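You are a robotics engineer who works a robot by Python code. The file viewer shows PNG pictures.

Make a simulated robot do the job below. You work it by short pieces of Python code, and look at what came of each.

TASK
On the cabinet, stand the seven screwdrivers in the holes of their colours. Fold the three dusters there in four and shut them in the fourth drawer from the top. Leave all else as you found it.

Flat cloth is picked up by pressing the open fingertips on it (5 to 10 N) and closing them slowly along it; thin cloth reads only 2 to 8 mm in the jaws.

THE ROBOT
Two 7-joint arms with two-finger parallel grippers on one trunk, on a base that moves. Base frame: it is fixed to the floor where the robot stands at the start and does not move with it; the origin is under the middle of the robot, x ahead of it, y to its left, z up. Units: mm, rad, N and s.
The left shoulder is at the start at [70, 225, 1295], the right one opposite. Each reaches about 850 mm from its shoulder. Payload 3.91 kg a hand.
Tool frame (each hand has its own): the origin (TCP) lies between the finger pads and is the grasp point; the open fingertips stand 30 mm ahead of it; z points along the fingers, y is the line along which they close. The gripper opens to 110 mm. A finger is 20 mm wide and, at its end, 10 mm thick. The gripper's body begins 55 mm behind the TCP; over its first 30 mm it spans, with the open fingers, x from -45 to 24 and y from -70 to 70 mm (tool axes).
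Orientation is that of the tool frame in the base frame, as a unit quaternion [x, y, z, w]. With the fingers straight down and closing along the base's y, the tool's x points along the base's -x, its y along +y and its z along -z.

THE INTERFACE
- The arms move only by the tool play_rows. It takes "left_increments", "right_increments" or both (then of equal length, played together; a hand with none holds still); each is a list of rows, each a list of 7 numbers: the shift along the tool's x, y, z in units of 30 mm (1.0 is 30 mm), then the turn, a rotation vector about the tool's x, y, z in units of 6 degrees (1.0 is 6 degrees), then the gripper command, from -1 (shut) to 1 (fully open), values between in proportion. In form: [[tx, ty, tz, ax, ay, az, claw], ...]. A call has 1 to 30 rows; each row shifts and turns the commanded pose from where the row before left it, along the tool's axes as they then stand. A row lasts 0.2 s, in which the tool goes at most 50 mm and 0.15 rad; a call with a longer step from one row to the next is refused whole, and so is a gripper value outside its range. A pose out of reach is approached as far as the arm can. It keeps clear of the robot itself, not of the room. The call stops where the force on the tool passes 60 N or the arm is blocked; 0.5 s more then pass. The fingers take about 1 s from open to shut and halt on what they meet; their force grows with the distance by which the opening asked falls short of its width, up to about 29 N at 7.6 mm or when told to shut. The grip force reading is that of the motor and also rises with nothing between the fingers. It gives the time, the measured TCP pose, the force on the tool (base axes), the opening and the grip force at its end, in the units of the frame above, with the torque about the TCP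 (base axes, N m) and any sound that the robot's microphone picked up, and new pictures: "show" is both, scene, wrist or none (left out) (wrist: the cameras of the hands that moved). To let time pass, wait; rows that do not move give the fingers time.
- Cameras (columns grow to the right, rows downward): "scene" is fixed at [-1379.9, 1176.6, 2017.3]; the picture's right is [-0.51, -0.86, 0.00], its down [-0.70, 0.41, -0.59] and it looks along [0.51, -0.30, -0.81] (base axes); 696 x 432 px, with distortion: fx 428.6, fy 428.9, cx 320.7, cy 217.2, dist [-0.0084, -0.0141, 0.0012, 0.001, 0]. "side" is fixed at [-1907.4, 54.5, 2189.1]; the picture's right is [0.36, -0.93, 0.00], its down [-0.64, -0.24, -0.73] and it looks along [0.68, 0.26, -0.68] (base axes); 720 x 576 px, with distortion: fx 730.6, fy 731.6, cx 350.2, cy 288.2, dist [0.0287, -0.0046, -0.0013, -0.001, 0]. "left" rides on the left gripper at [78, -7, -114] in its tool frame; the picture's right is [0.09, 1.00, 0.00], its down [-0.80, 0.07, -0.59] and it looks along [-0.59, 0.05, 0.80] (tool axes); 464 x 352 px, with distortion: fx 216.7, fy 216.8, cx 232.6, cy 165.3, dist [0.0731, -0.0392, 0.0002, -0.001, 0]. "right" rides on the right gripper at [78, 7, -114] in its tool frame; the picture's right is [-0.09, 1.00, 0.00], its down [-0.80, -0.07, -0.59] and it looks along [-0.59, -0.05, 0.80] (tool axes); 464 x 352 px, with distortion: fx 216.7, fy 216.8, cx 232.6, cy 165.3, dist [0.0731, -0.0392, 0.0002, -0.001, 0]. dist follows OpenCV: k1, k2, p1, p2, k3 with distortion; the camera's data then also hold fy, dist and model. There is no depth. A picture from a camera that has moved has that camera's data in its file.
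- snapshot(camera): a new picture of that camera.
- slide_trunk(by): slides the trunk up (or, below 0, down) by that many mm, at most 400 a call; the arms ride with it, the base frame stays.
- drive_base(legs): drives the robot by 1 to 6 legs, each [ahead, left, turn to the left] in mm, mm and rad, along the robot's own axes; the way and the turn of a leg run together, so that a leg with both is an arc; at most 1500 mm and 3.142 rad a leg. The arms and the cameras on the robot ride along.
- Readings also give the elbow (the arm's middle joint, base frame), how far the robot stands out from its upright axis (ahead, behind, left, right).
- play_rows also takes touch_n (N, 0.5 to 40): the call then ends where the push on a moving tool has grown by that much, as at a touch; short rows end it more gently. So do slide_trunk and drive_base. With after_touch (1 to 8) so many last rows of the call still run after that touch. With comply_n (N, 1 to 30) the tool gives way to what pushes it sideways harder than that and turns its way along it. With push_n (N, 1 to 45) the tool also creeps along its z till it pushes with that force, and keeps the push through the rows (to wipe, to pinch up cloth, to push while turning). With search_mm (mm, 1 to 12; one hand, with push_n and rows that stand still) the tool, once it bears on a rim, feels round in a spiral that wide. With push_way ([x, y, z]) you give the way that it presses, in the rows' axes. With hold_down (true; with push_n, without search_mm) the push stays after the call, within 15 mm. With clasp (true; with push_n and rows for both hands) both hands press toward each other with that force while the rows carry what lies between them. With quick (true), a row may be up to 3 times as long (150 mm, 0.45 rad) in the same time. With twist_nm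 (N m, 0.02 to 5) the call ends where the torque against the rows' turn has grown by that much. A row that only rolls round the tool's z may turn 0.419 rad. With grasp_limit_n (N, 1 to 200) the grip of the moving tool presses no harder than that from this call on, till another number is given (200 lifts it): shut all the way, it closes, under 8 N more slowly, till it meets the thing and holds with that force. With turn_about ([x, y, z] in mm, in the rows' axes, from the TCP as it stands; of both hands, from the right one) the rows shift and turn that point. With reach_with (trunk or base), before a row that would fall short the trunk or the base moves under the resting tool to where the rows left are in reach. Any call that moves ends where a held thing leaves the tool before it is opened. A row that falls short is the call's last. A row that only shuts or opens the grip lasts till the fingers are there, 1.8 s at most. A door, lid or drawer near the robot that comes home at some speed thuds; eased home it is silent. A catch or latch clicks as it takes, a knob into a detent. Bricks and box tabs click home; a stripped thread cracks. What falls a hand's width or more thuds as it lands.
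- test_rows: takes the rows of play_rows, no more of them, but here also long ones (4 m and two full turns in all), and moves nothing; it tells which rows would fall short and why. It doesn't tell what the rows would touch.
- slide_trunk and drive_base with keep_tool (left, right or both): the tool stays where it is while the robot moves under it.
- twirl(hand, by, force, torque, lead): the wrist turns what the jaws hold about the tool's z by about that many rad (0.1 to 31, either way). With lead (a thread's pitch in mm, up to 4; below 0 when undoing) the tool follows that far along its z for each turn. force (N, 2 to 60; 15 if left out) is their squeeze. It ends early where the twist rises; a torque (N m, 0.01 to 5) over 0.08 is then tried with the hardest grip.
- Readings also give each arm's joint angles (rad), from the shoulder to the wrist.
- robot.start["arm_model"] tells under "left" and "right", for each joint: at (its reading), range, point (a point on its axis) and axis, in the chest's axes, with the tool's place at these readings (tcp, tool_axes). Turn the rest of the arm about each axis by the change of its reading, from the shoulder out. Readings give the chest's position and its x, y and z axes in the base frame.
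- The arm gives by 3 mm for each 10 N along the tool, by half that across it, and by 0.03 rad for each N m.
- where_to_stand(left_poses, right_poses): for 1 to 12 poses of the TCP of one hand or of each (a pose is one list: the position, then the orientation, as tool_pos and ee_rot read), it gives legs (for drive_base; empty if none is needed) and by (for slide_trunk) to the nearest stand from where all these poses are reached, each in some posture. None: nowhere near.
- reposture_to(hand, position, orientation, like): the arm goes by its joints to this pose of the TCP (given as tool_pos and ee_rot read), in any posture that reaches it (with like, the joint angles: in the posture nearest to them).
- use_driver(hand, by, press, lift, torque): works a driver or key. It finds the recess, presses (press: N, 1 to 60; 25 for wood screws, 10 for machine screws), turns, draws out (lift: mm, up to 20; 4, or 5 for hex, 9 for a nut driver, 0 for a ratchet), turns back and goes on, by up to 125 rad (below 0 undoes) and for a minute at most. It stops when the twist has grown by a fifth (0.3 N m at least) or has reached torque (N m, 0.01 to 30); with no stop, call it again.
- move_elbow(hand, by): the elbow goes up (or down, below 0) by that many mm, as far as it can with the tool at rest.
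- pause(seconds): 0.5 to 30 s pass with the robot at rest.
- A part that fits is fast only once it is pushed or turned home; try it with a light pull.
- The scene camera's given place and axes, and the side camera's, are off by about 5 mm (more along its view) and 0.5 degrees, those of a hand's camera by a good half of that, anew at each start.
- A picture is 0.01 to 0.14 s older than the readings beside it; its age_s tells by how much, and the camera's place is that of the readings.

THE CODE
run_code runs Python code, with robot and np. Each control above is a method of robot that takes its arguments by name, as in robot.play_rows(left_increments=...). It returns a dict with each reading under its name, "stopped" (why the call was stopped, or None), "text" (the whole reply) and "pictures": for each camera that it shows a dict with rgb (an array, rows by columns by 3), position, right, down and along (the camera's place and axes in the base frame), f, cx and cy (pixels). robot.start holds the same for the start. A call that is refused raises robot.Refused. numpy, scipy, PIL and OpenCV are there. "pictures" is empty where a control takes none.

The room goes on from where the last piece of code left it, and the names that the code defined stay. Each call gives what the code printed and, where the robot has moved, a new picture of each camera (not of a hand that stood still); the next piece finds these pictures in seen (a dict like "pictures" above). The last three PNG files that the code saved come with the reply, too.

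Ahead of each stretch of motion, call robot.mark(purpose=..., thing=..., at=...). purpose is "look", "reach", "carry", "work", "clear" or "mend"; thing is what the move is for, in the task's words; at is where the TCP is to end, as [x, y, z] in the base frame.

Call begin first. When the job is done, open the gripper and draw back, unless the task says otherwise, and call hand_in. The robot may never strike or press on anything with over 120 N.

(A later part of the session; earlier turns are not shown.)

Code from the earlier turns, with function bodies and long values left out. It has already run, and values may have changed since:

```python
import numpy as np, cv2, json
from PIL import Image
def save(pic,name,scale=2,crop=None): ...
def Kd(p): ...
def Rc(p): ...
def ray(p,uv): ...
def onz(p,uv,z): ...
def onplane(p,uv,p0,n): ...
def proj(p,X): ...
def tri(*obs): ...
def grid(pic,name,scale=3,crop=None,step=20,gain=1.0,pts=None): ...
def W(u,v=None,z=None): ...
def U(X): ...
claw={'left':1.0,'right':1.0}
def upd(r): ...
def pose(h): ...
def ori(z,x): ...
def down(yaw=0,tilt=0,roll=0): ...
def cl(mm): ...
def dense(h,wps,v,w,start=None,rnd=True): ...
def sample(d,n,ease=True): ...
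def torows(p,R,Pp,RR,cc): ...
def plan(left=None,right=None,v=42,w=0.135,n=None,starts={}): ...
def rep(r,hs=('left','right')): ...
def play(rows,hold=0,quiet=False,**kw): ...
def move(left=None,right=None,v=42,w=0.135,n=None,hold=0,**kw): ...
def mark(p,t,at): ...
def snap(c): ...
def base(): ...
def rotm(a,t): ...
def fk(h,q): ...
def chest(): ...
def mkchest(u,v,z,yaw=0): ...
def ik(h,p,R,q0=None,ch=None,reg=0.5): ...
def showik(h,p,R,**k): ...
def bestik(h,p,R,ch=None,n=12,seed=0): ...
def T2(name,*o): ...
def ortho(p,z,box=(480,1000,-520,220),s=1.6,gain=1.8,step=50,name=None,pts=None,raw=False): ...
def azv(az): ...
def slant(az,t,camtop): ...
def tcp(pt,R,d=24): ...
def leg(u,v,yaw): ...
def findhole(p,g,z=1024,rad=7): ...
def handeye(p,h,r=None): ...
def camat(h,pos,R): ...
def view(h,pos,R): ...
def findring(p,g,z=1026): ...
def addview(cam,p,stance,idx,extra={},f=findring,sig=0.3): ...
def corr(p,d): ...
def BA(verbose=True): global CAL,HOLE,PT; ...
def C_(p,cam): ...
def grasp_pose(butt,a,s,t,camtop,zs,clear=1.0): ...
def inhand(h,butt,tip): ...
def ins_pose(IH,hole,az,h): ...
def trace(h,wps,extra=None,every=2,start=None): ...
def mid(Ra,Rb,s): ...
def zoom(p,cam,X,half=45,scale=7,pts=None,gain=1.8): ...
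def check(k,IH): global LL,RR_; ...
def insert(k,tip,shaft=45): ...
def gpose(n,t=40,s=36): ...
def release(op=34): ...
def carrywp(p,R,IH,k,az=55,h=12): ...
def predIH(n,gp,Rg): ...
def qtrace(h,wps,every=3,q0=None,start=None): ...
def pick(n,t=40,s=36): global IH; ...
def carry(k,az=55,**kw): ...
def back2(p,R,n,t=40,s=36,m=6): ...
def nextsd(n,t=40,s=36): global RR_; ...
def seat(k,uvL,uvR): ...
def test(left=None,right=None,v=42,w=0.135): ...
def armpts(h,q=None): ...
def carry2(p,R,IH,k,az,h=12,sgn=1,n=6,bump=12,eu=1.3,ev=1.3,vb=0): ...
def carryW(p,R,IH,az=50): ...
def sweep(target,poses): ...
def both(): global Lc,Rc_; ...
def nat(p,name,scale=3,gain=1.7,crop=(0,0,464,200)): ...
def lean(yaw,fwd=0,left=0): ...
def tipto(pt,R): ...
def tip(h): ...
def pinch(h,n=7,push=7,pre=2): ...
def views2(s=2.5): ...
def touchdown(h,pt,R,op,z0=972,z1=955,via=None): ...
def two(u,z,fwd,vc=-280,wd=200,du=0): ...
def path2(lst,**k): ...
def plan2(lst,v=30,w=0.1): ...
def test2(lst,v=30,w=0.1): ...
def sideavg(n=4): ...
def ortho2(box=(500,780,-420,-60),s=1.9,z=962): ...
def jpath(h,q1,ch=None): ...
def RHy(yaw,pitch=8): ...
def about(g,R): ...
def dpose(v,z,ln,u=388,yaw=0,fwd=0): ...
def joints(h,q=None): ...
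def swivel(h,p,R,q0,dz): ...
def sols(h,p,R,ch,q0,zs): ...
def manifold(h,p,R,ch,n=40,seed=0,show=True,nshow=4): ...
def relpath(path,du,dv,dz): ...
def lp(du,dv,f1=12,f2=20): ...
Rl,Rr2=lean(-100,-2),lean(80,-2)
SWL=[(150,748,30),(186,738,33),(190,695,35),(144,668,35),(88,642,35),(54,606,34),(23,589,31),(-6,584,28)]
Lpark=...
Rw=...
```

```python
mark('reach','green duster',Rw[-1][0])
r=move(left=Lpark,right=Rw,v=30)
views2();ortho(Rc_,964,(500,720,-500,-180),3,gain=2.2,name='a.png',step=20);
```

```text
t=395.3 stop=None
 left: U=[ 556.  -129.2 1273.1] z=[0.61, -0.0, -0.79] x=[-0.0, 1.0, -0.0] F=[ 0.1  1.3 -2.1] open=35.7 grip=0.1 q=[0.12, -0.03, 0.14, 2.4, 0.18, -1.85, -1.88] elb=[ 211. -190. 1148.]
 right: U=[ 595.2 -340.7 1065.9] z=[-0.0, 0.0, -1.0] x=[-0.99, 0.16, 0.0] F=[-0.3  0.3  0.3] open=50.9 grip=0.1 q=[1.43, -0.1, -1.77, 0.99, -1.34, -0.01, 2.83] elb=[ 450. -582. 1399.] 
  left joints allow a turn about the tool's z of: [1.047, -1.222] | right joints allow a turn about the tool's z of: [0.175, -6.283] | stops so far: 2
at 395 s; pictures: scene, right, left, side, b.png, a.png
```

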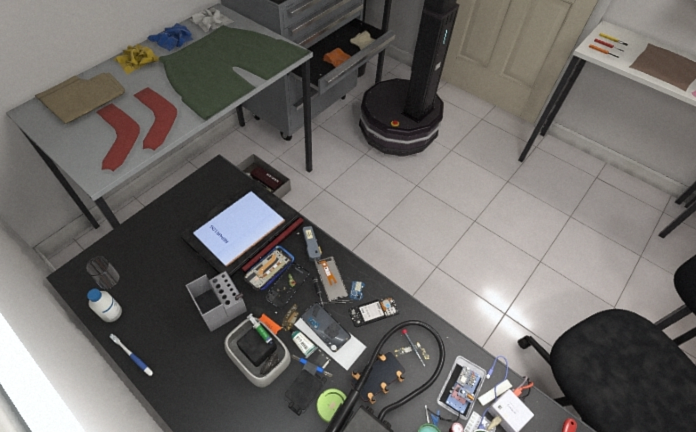

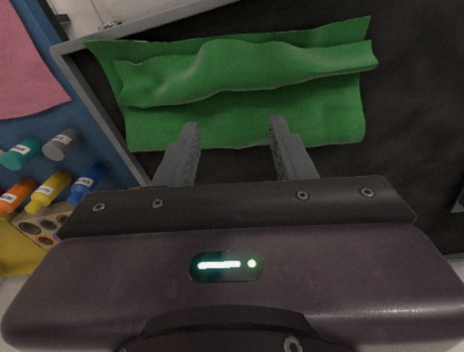

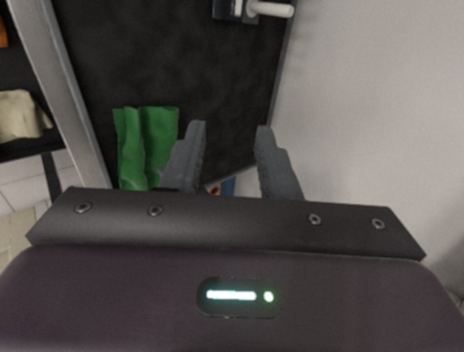

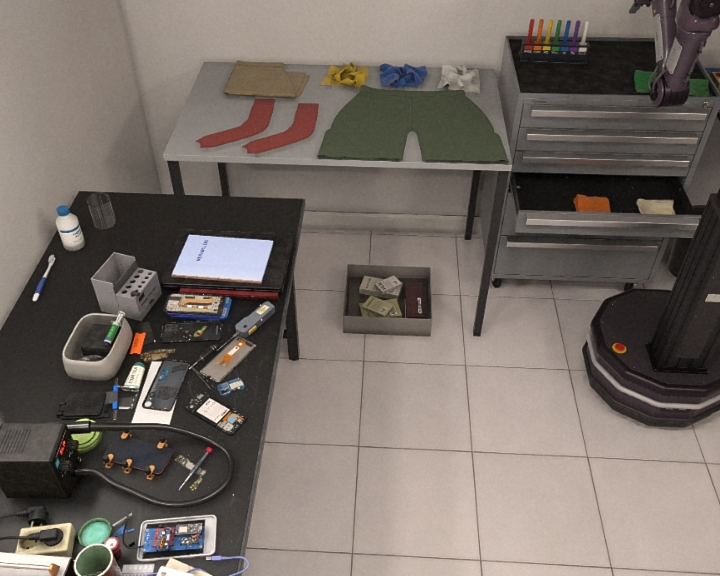

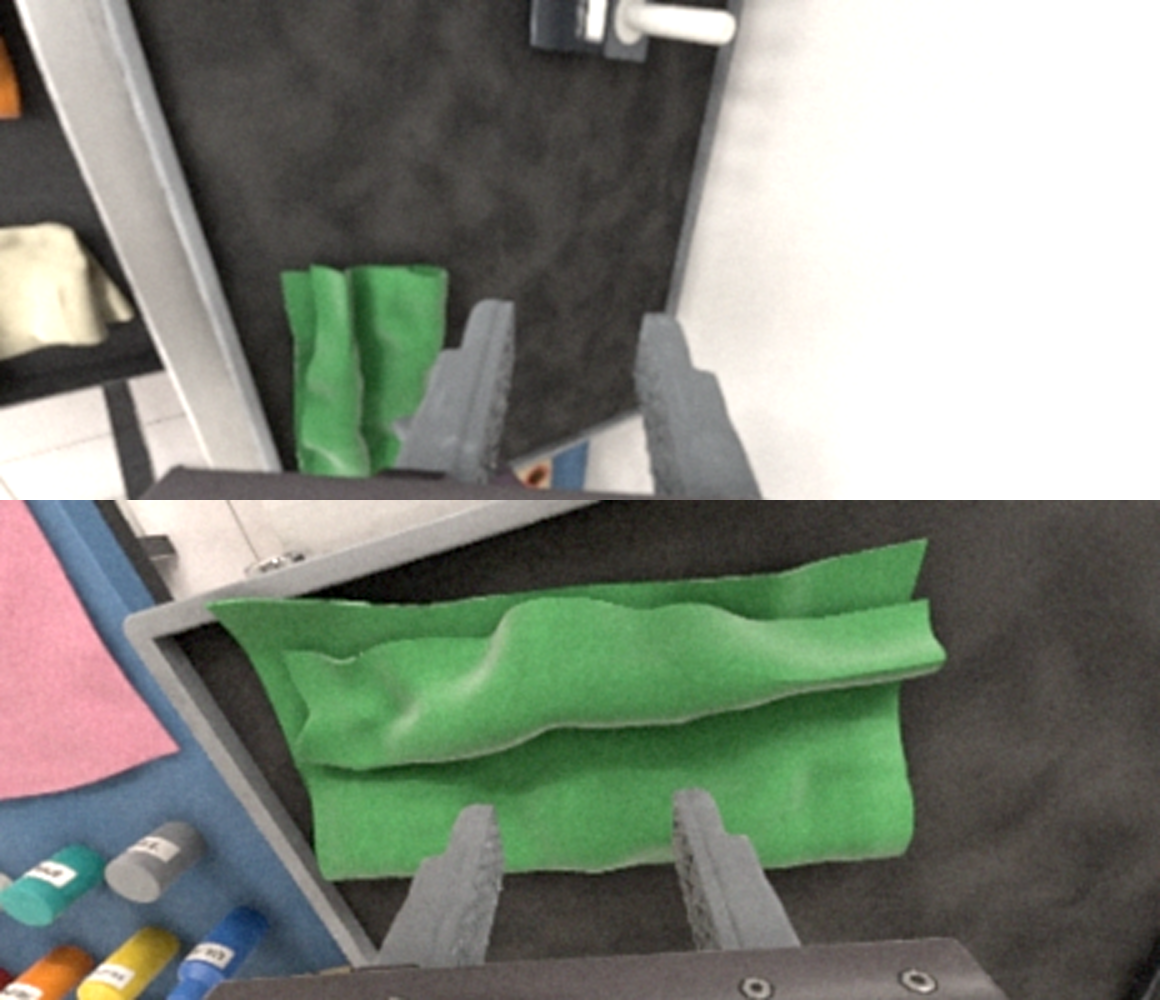

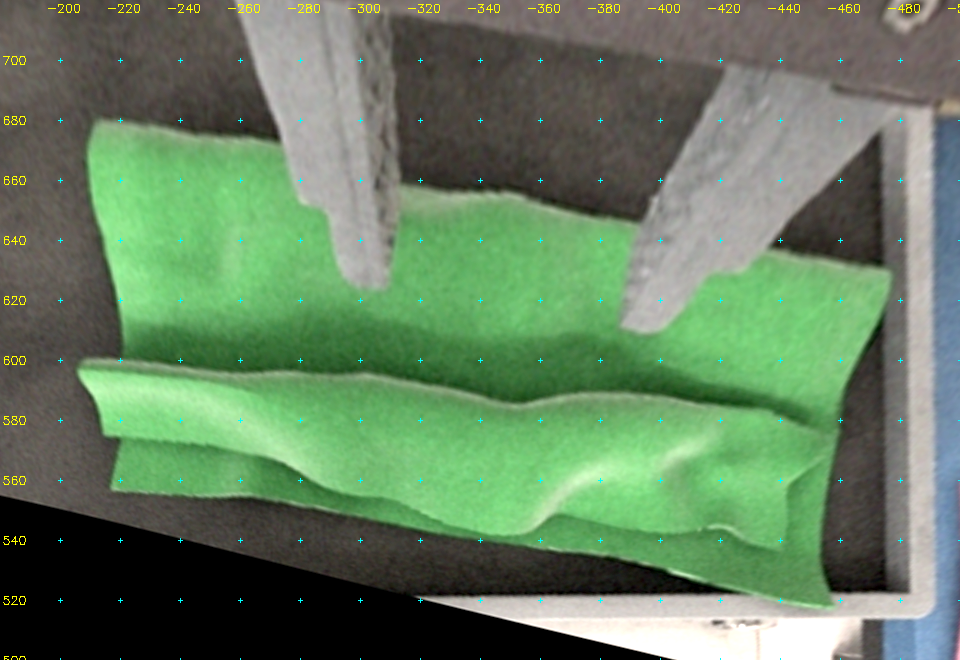

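```python
T2('crest L',(Rc_,(377.6,62.8)),(Lc,(138,108.4)));T2('flap L',(Rc_,(370.8,40.4)),(Lc,(124.4,106)));T2('lower L',(Rc_,(370.4,16)),(Lc,(112.4,108.8)))
grid(Lc,'a.png',9,(100,95,200,195),step=10,gain=2.0);grid(Rc_,'b.png',3.6,(70,0,400,170),step=20,gain=2.0)
```

```text
crest L [ 590.8 -214.8  980.6] [0.1 0.1]
flap L [ 575.3 -214.3  963.9] [0.8 0.8]
lower L [ 556.6 -216.4  963. ] [1. 1.]
at 395 s; pictures: a.png, b.png
```

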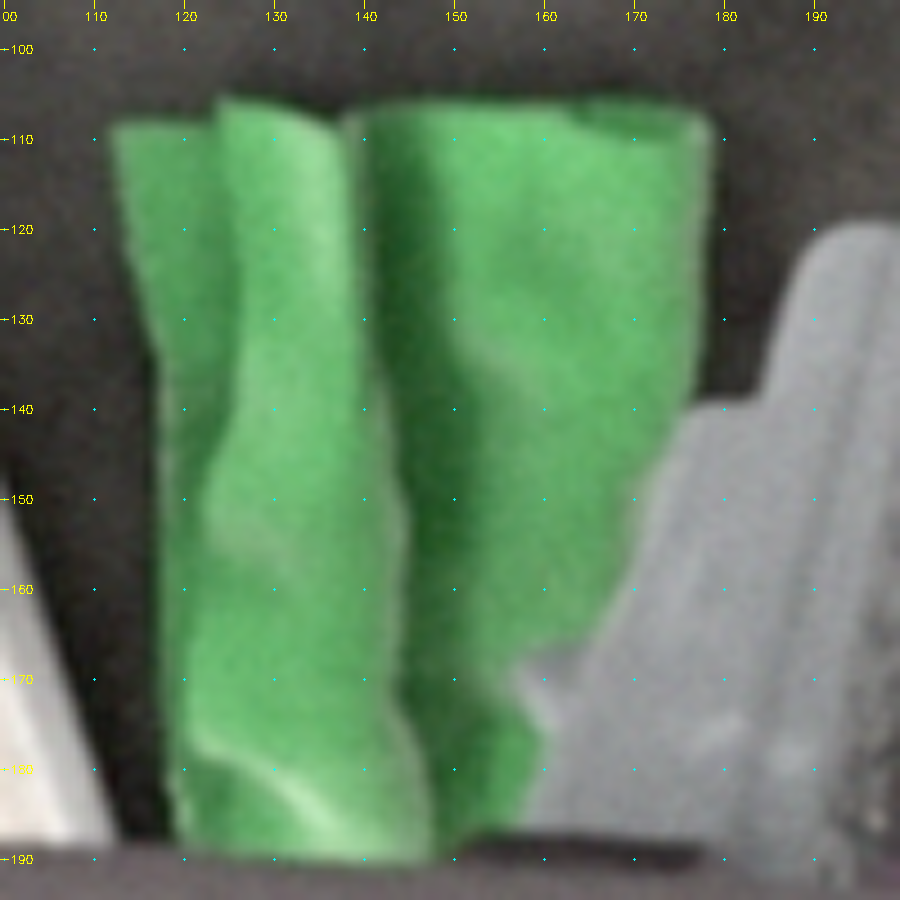

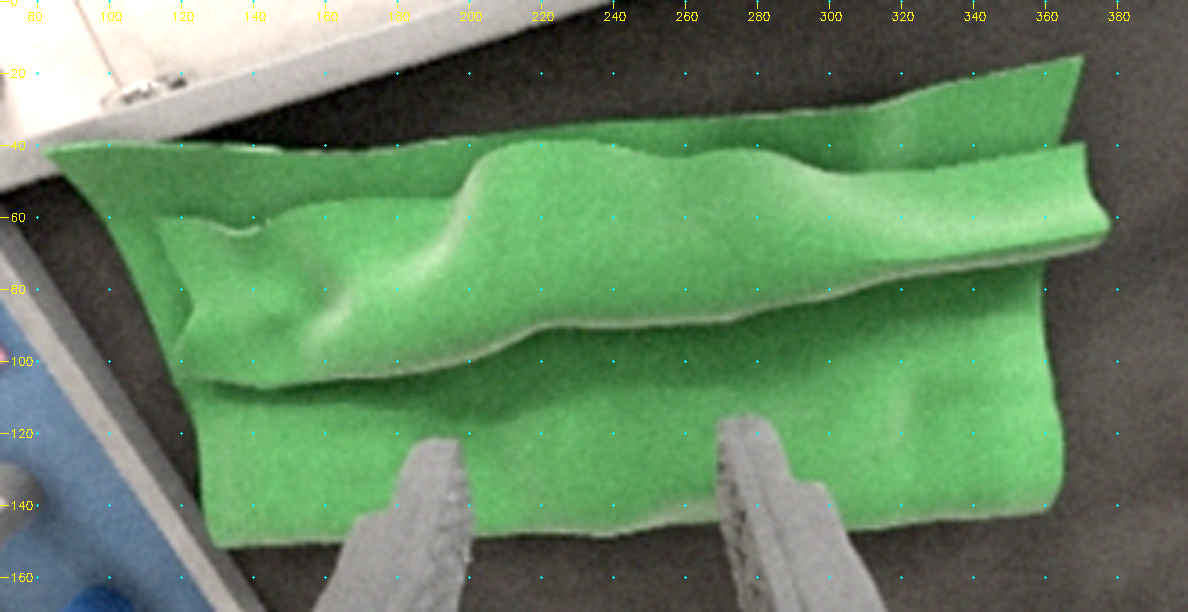

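```python
R=lean(84)
via=[(tipto((596,-270,1022),lean(50)),lean(50),cl(34)),(tipto((593,-244,1000),R),R,cl(28))]
if 'every' in test(right=via+[(tipto((593,-244,957),R),R,cl(28))])['text']:
    r=touchdown('right',(593,-244),R,28,z0=974,z1=956,via=via)
    views2()
```

```text
15 right hand would fall short: row 8, 9, 10, 11, 12, 13, 14, 15 (row 8: the arm would meet the robot's body; short by 9.0 mm and 0.122 rad; no clear posture reaches the last pose from here; it does with the base 71.0 mm ahead and 71.0 to the left; it does with the tool turned by [0.262, 0.052, 0.0] rad about the base axes; with reach_with the robot looks for a place from which the rows are in reach)
at 395 s; pictures: scene, side
```

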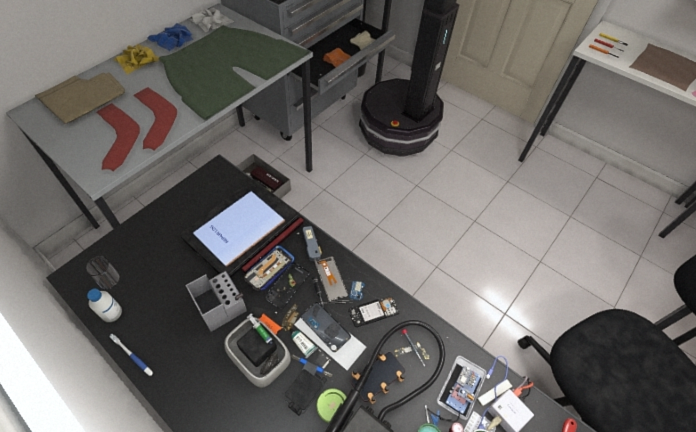

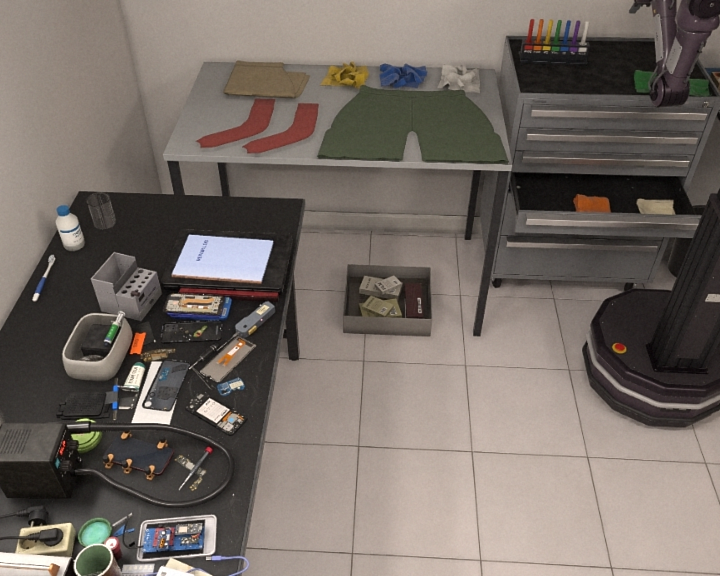

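```python
for ln,v in[(15,-244),(20,-242),(25,-240)]:
    R=lean(84,0,ln)
    via=[(tipto((596,-275,1022),lean(50,0,ln*.7)),lean(50,0,ln*.7),cl(34)),(tipto((593,v-3,1000),R),R,cl(28))]
    print(ln,v,end=' ');test(right=via+[(tipto((593,v,957),R),R,cl(28)),(tipto((582,v,960),R),R,cl(48))])
```

```text
15 -244 16 every row is in reach
20 -242 16 every row is in reach
25 -240 16 every row is in reach
at 395 s; pictures: scene, side
```

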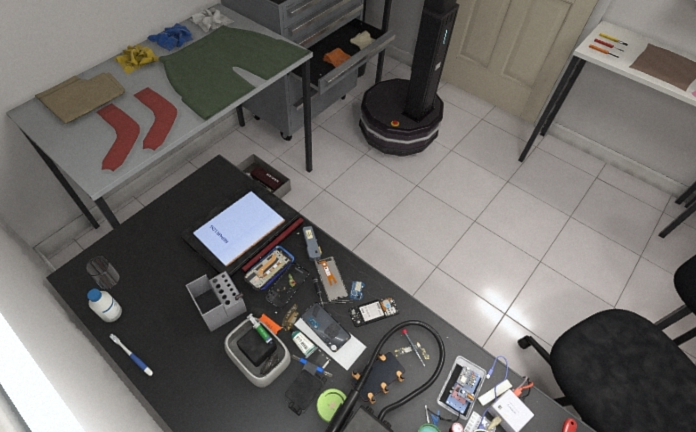

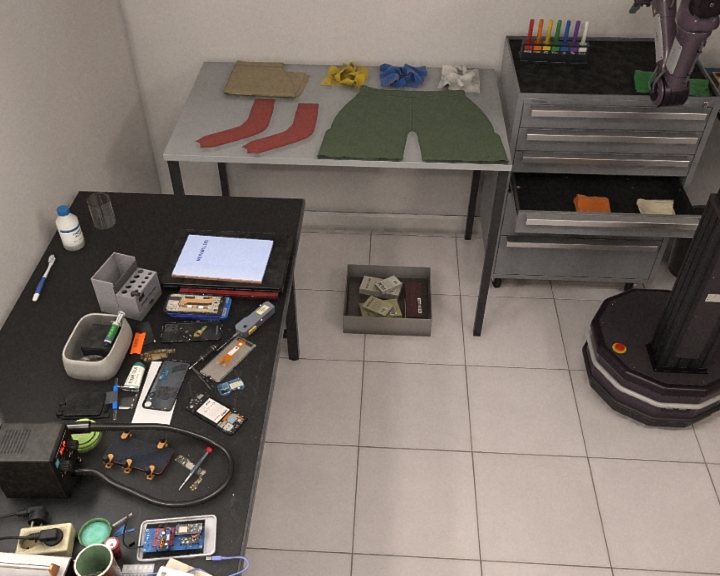

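```python
R=lean(85,0,15)
via=[(tipto((596,-275,1022),lean(50,0,10)),lean(50,0,10),cl(34)),(tipto((594,-245,1000),R),R,cl(28))]
r=touchdown('right',(594,-242),R,28,z0=976,z1=958,via=via)
views2()
```

```text
touch [ 594.5 -241.8  964.9] True [-0.5, 0.6, 1.0]
at 401 s; pictures: scene, right, side, b.png
```

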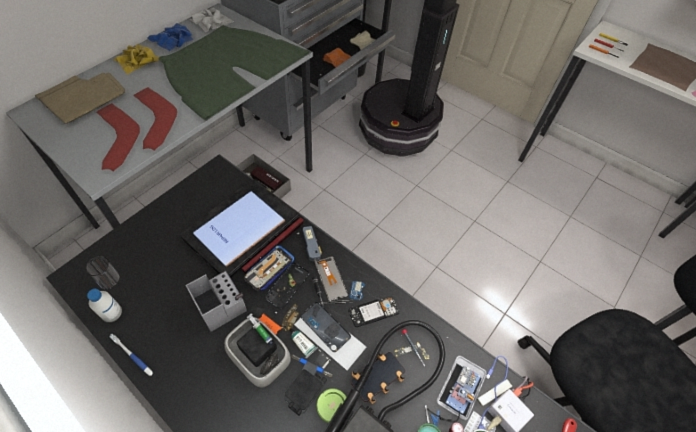

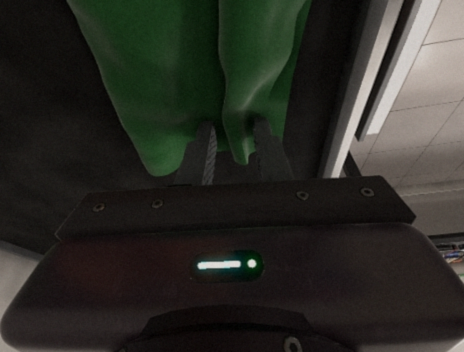

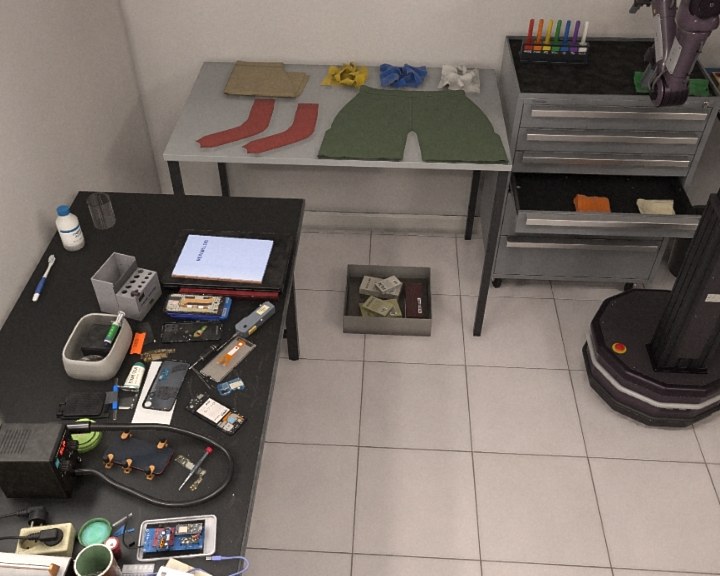

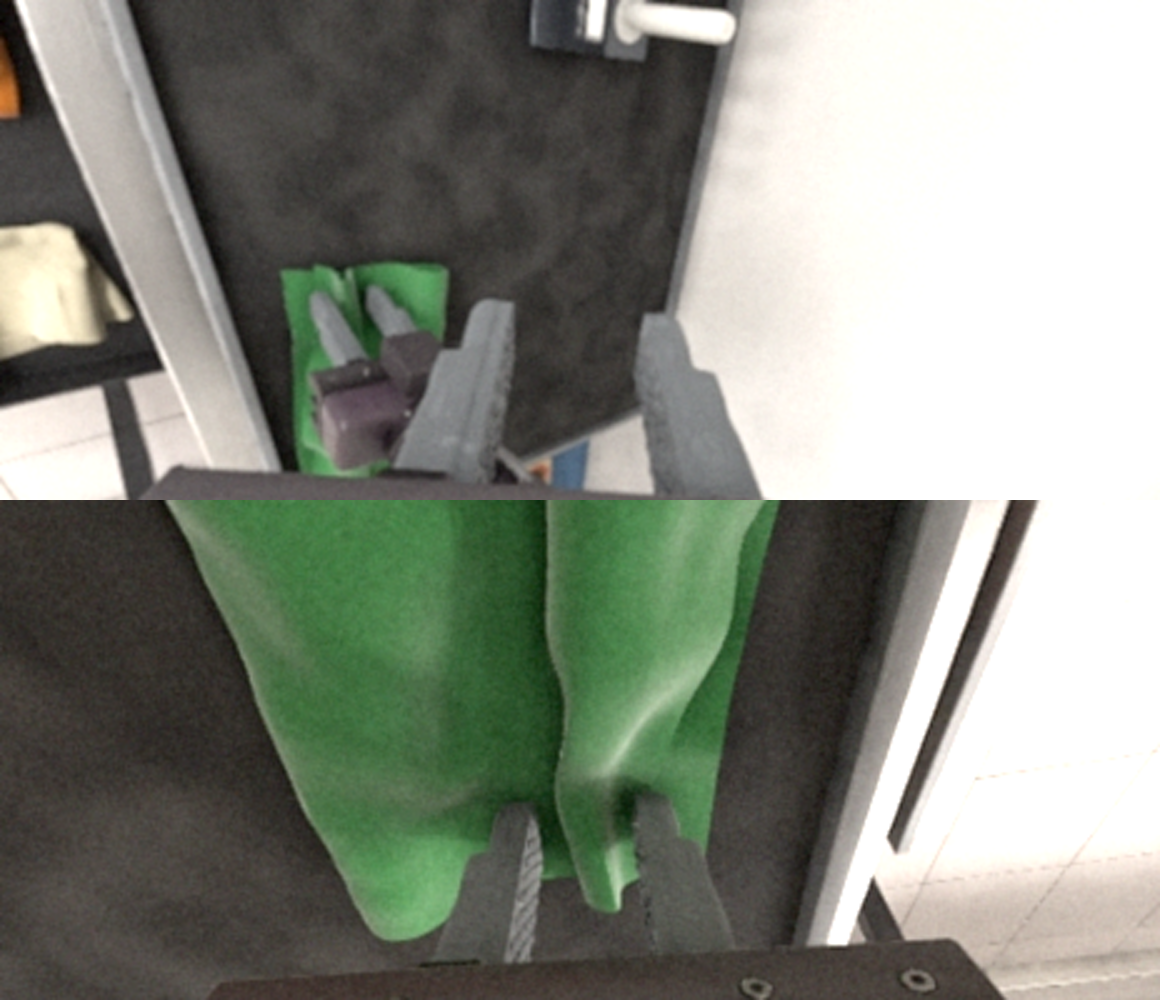

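```python
mark('work','green duster',pose('right')[0]+W(-11,0,0))
c0=claw['right'];ops=[28,32.4,36.8,41.2,45.6,50,50,50];dy=[0,0,2.2,2.2,2.2,2.2,2.2,0]
r=play({'right_increments':[[0,d/30,0,0,0,0,cl(o)] for o,d in zip(ops,dy)]},push_n=4)
print(tip('right'));views2()
```

```text
t=402.5 stop=None
 right: U=[ 584.  -248.7  993.8] z=[0.01, 0.26, -0.97] x=[-0.08, -0.96, -0.26] F=[1.7 2.1 2.3] open=50.5 grip=0.1 q=[1.38, -0.27, -2.1, 0.85, -0.83, 0.23, 1.35] elb=[ 433. -535. 1379.] 
  right joints allow a turn about the tool's z of: [2.618, -1.222] | stops so far: 2
[ 584.3 -240.9  964.8]
at 403 s; pictures: scene, right, side, b.png
```

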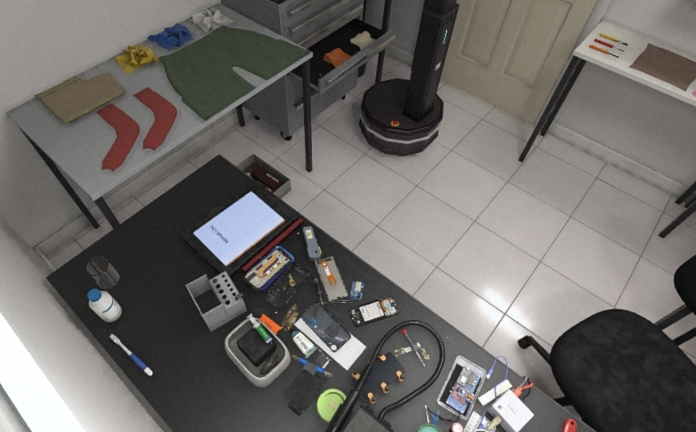

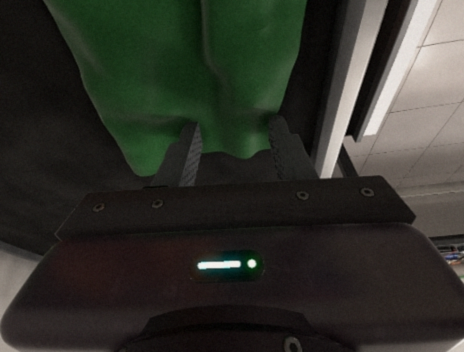

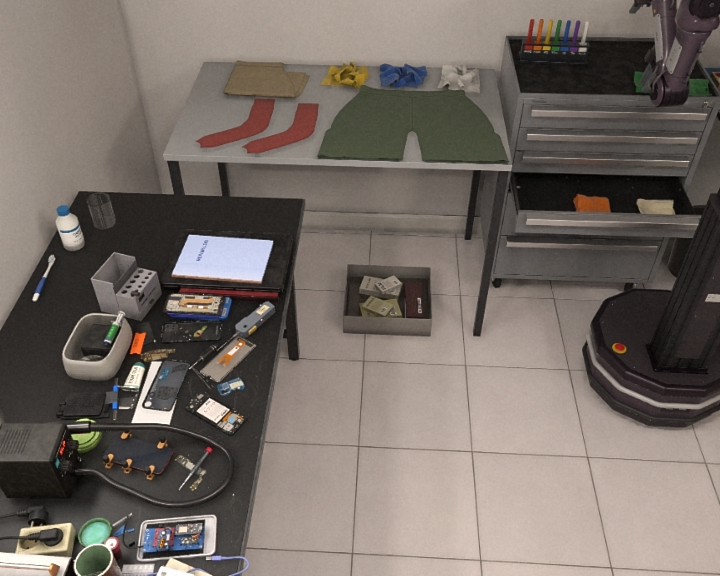

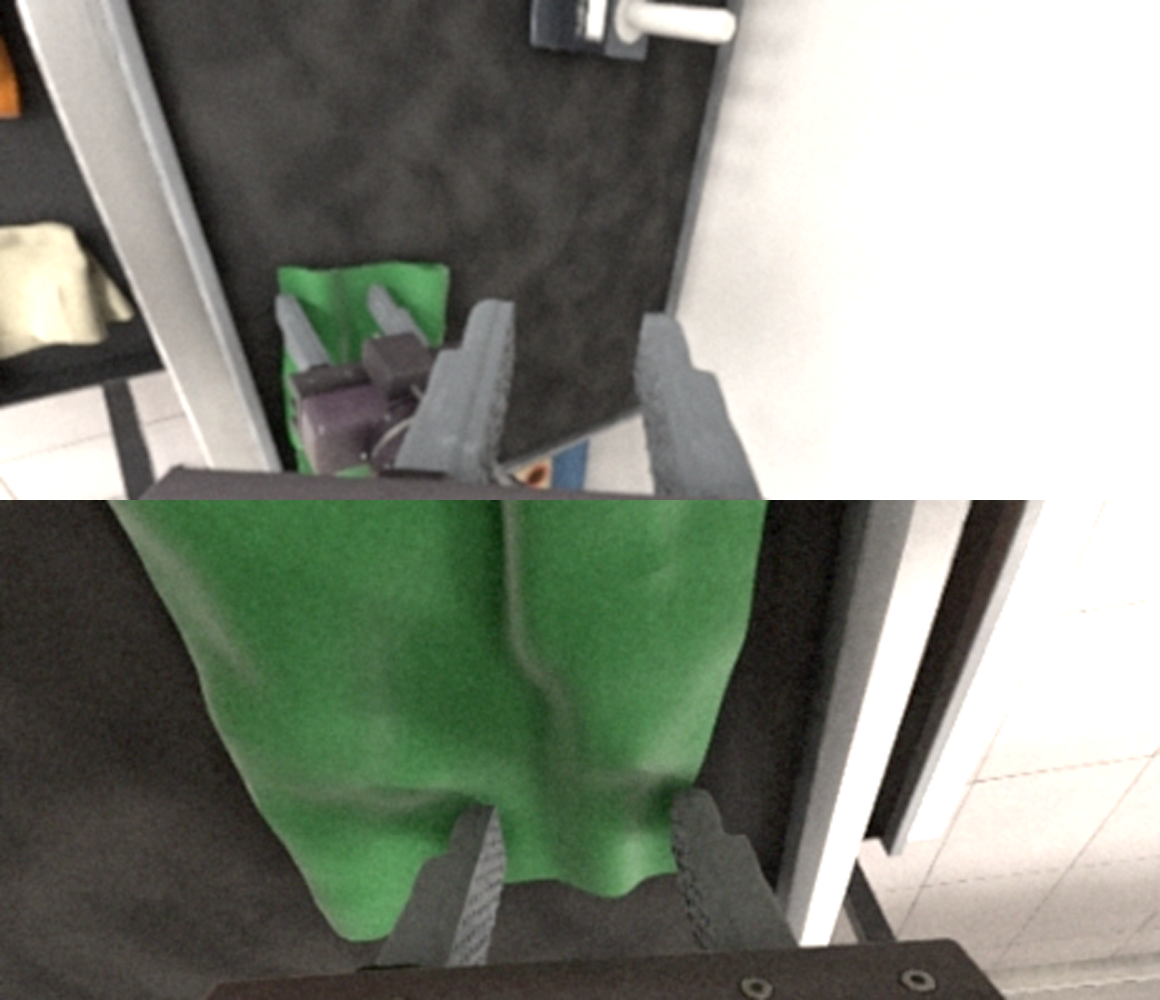

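```python
R=lean(85,0,15)
wps=[(tipto((584,-243,995),R),R,cl(50)),(tipto((590,-290,1025),lean(40,0,7)),lean(40,0,7),cl(52)),(tipto((596,-340,1020),lean(-9)),lean(-9),cl(52))]
if 'every' in test(right=wps)['text']:
    mark('reach','green duster',tipto((597,-340,963),lean(-9)))
    r=move(right=wps,v=26)
    views2();ortho(Rc_,964,(500,720,-500,-180),3,gain=2.2,name='a.png',step=20);
```

```text
15 every row is in reach
t=406.0 stop=None
 right: U=[ 595.  -340.1 1047.9] z=[-0.01, -0.0, -1.0] x=[-0.99, 0.16, 0.01] F=[-0.4  1.7  0.3] open=50.5 grip=0.1 q=[1.35, -0.11, -1.7, 0.92, -1.36, -0.1, 2.77] elb=[ 445. -578. 1377.] 
  right joints allow a turn about the tool's z of: [0.349, -6.283] | stops so far: 2
at 406 s; pictures: scene, right, side, b.png, a.png
```

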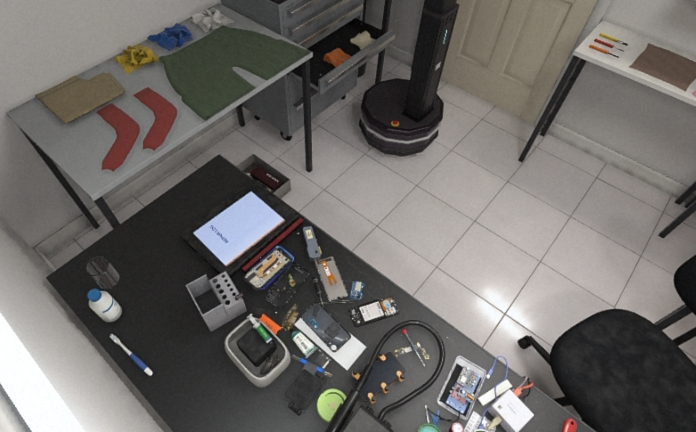

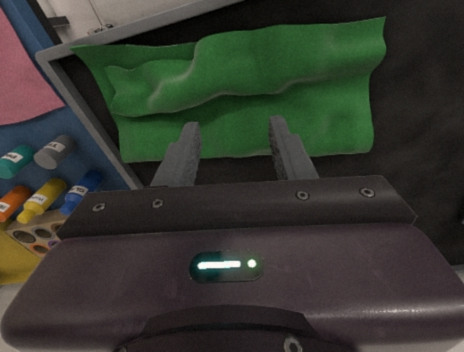

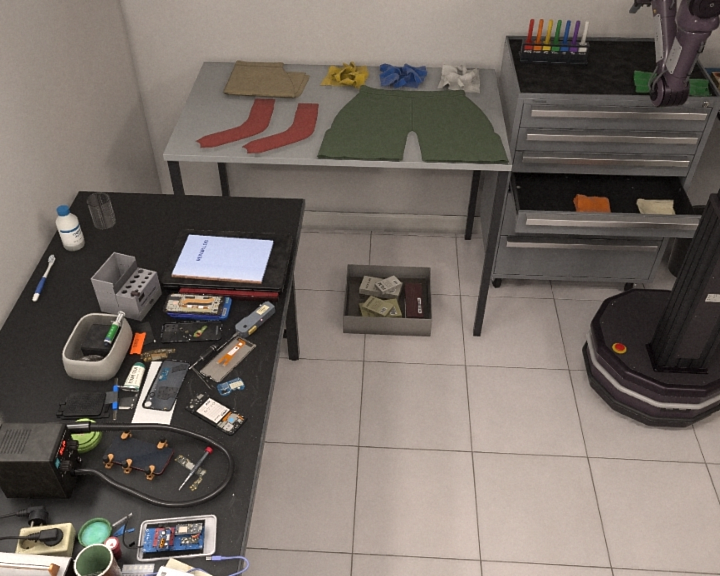

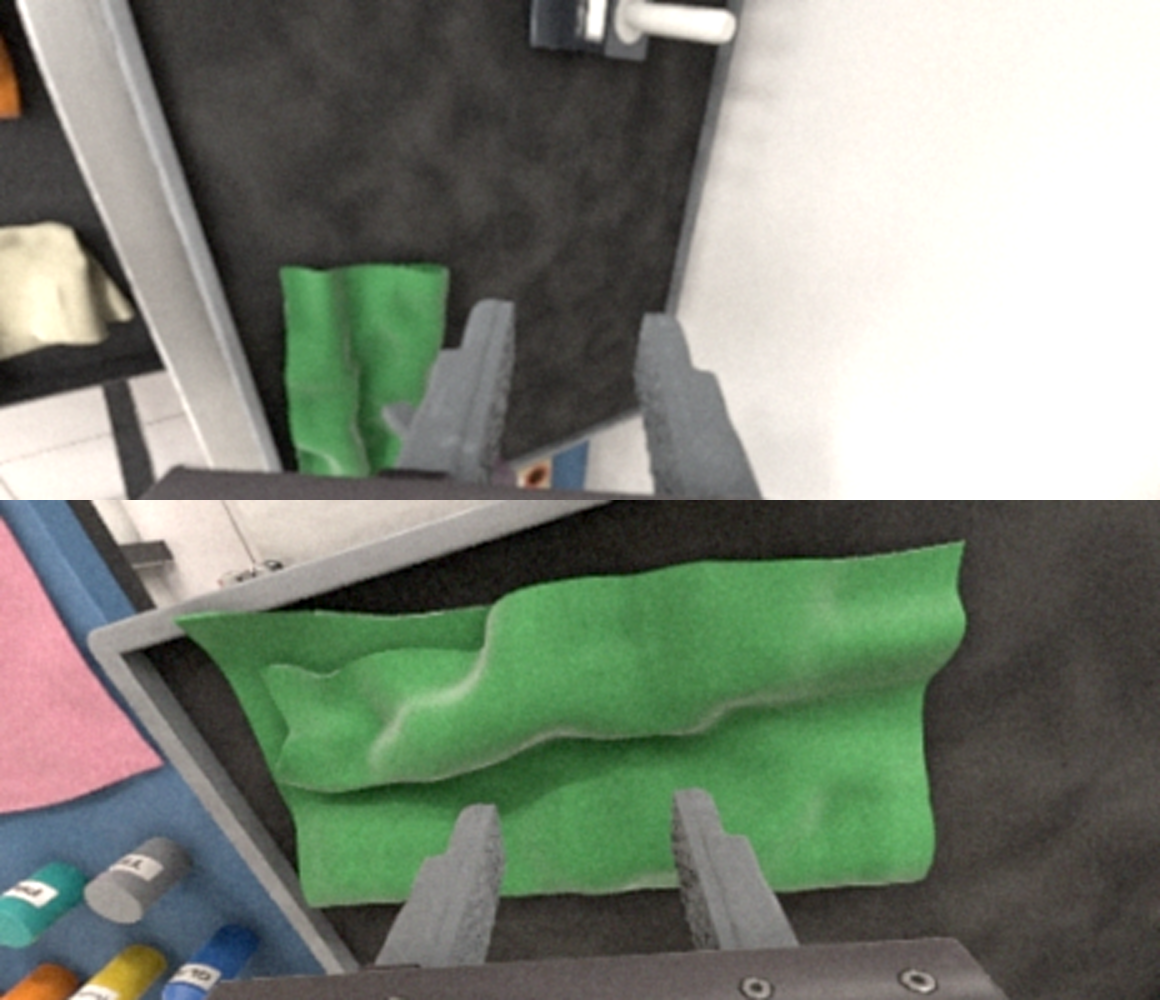

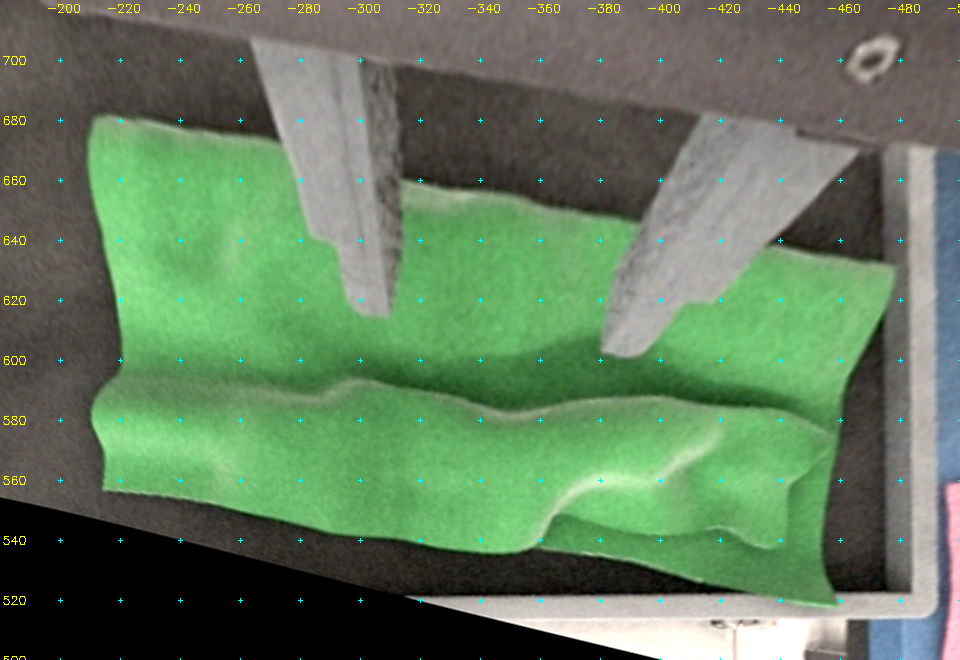

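```python
R=lean(81)
via=[(tipto((585,-385,1018),lean(40)),lean(40),cl(38)),(tipto((574,-420,1000),R),R,cl(32))]
if 'every' in test(right=via+[(tipto((574,-424,957),R),R,cl(32))])['text']:
    r=touchdown('right',(574,-424),R,32,z0=974,z1=956,via=via)
    views2()
```

```text
14 every row is in reach
touch [ 575.1 -424.   962.6] True [-1.6, 0.1, 2.2]
at 411 s; pictures: scene, right, side, b.png
```

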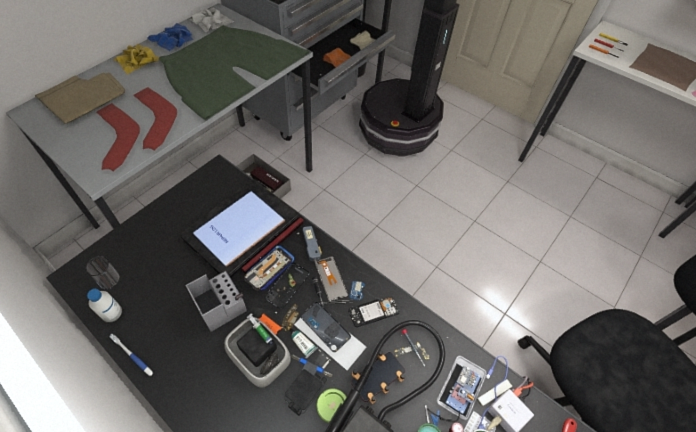

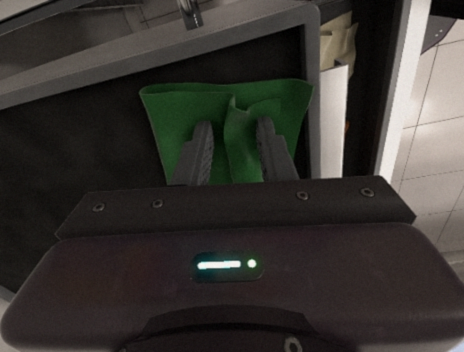

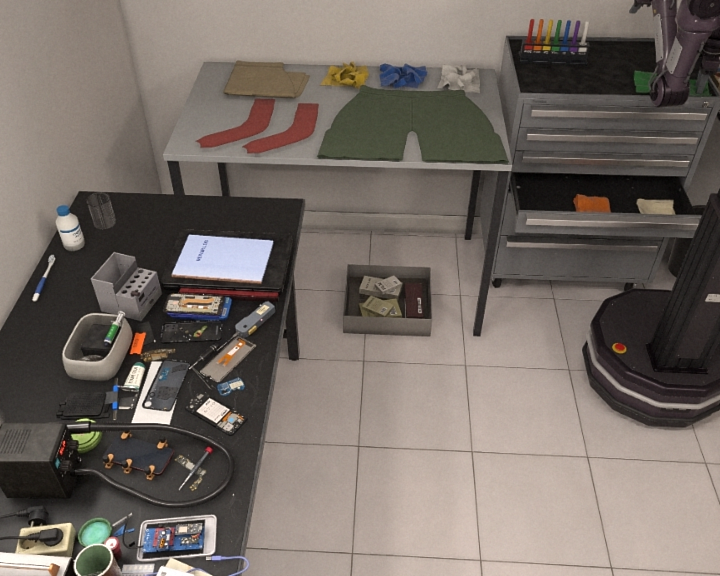

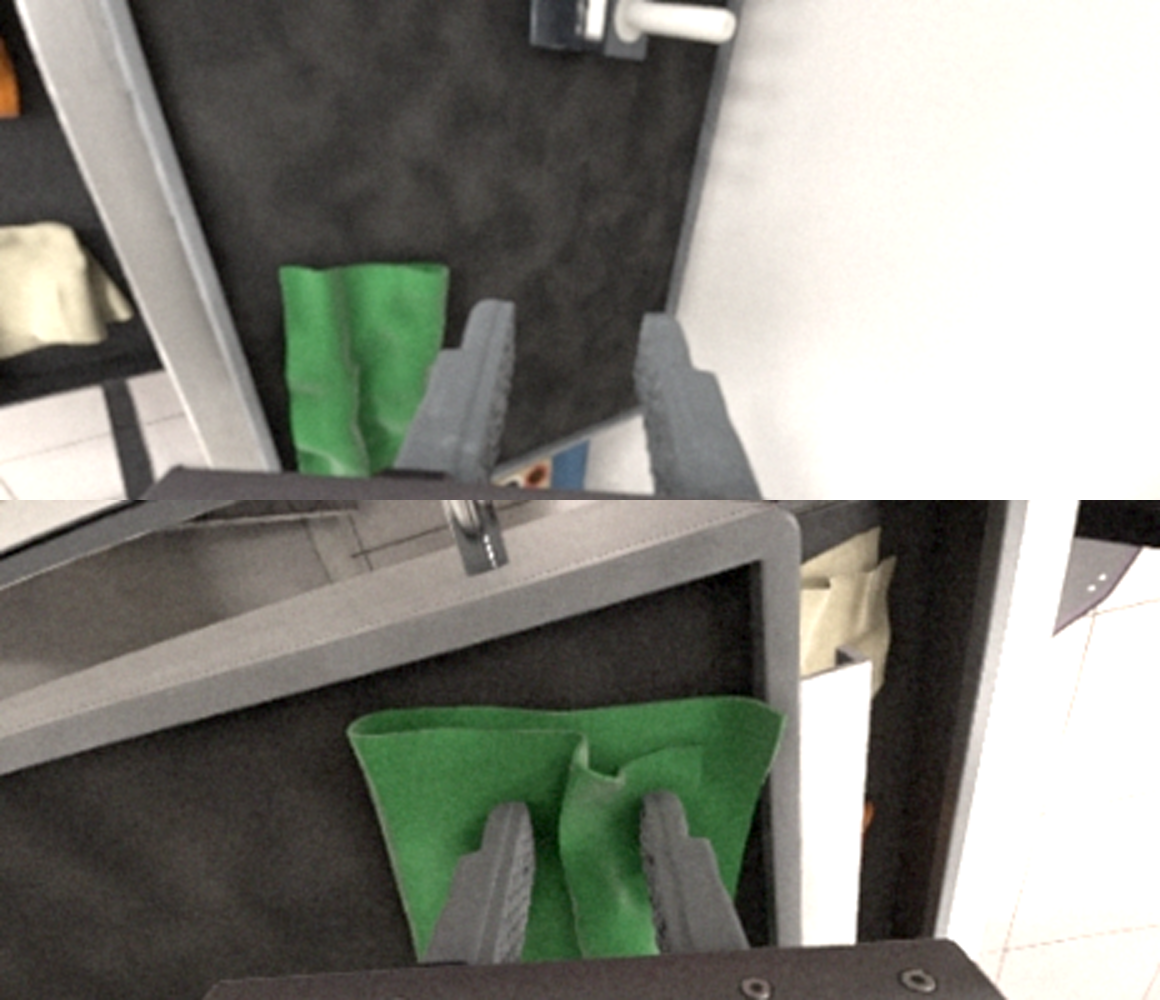

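```python
mark('work','green duster',pose('right')[0]+W(-10,0,0))
ops=[32,36,40,44,48,52,52,52];dy=[0,0,2,2,2,2,2,0]
r=play({'right_increments':[[0,d/30,0,0,0,0,cl(o)] for o,d in zip(ops,dy)]},push_n=4)
print(tip('right'));both();im1=nat(Rc_,None,2.5)
R=lean(81)
wps=[(tipto((565,-422,995),R),R,cl(52)),(tipto((582,-380,1020),lean(36)),lean(36),cl(52)),(tipto((596,-340,1012),lean(-9)),lean(-9),cl(52))]
if 'every' in test(right=wps)['text']:
    mark('reach','green duster',tipto((597,-340,963),lean(-9)))
    r=move(right=wps,v=26)
    both();Image.fromarray(np.vstack([im1,nat(Rc_,None,2.5)])).save('b.png');ortho(Rc_,964,(500,720,-500,-180),3,gain=2.2,name='a.png',step=20);
```

```text
t=412.8 stop=None
 right: U=[ 566.2 -423.   993. ] z=[0.0, 0.0, -1.0] x=[-0.16, -0.99, -0.0] F=[3.8 0.6 1.8] open=50.9 grip=0.0 q=[1.45, 0.12, -2.06, 1.31, -1.05, 0.01, 1.38] elb=[ 454. -650. 1400.] 
  right joints allow a turn about the tool's z of: [1.92, -4.712] | stops so far: 2
[ 566.2 -422.9  963. ]
14 every row is in reach
t=416.0 stop=None
 right: U=[ 593.8 -337.9 1040.1] z=[-0.0, -0.01, -1.0] x=[-0.99, 0.15, 0.0] F=[ 0.5 -0.4  0. ] open=51.7 grip=0.0 q=[1.34, -0.13, -1.7, 0.89, -1.35, -0.12, 2.75] elb=[ 443. -573. 1373.] 
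  right joints allow a turn about the tool's z of: [0.349, -6.283] | stops so far: 2
at 416 s; pictures: scene, right, side, b.png, a.png
```

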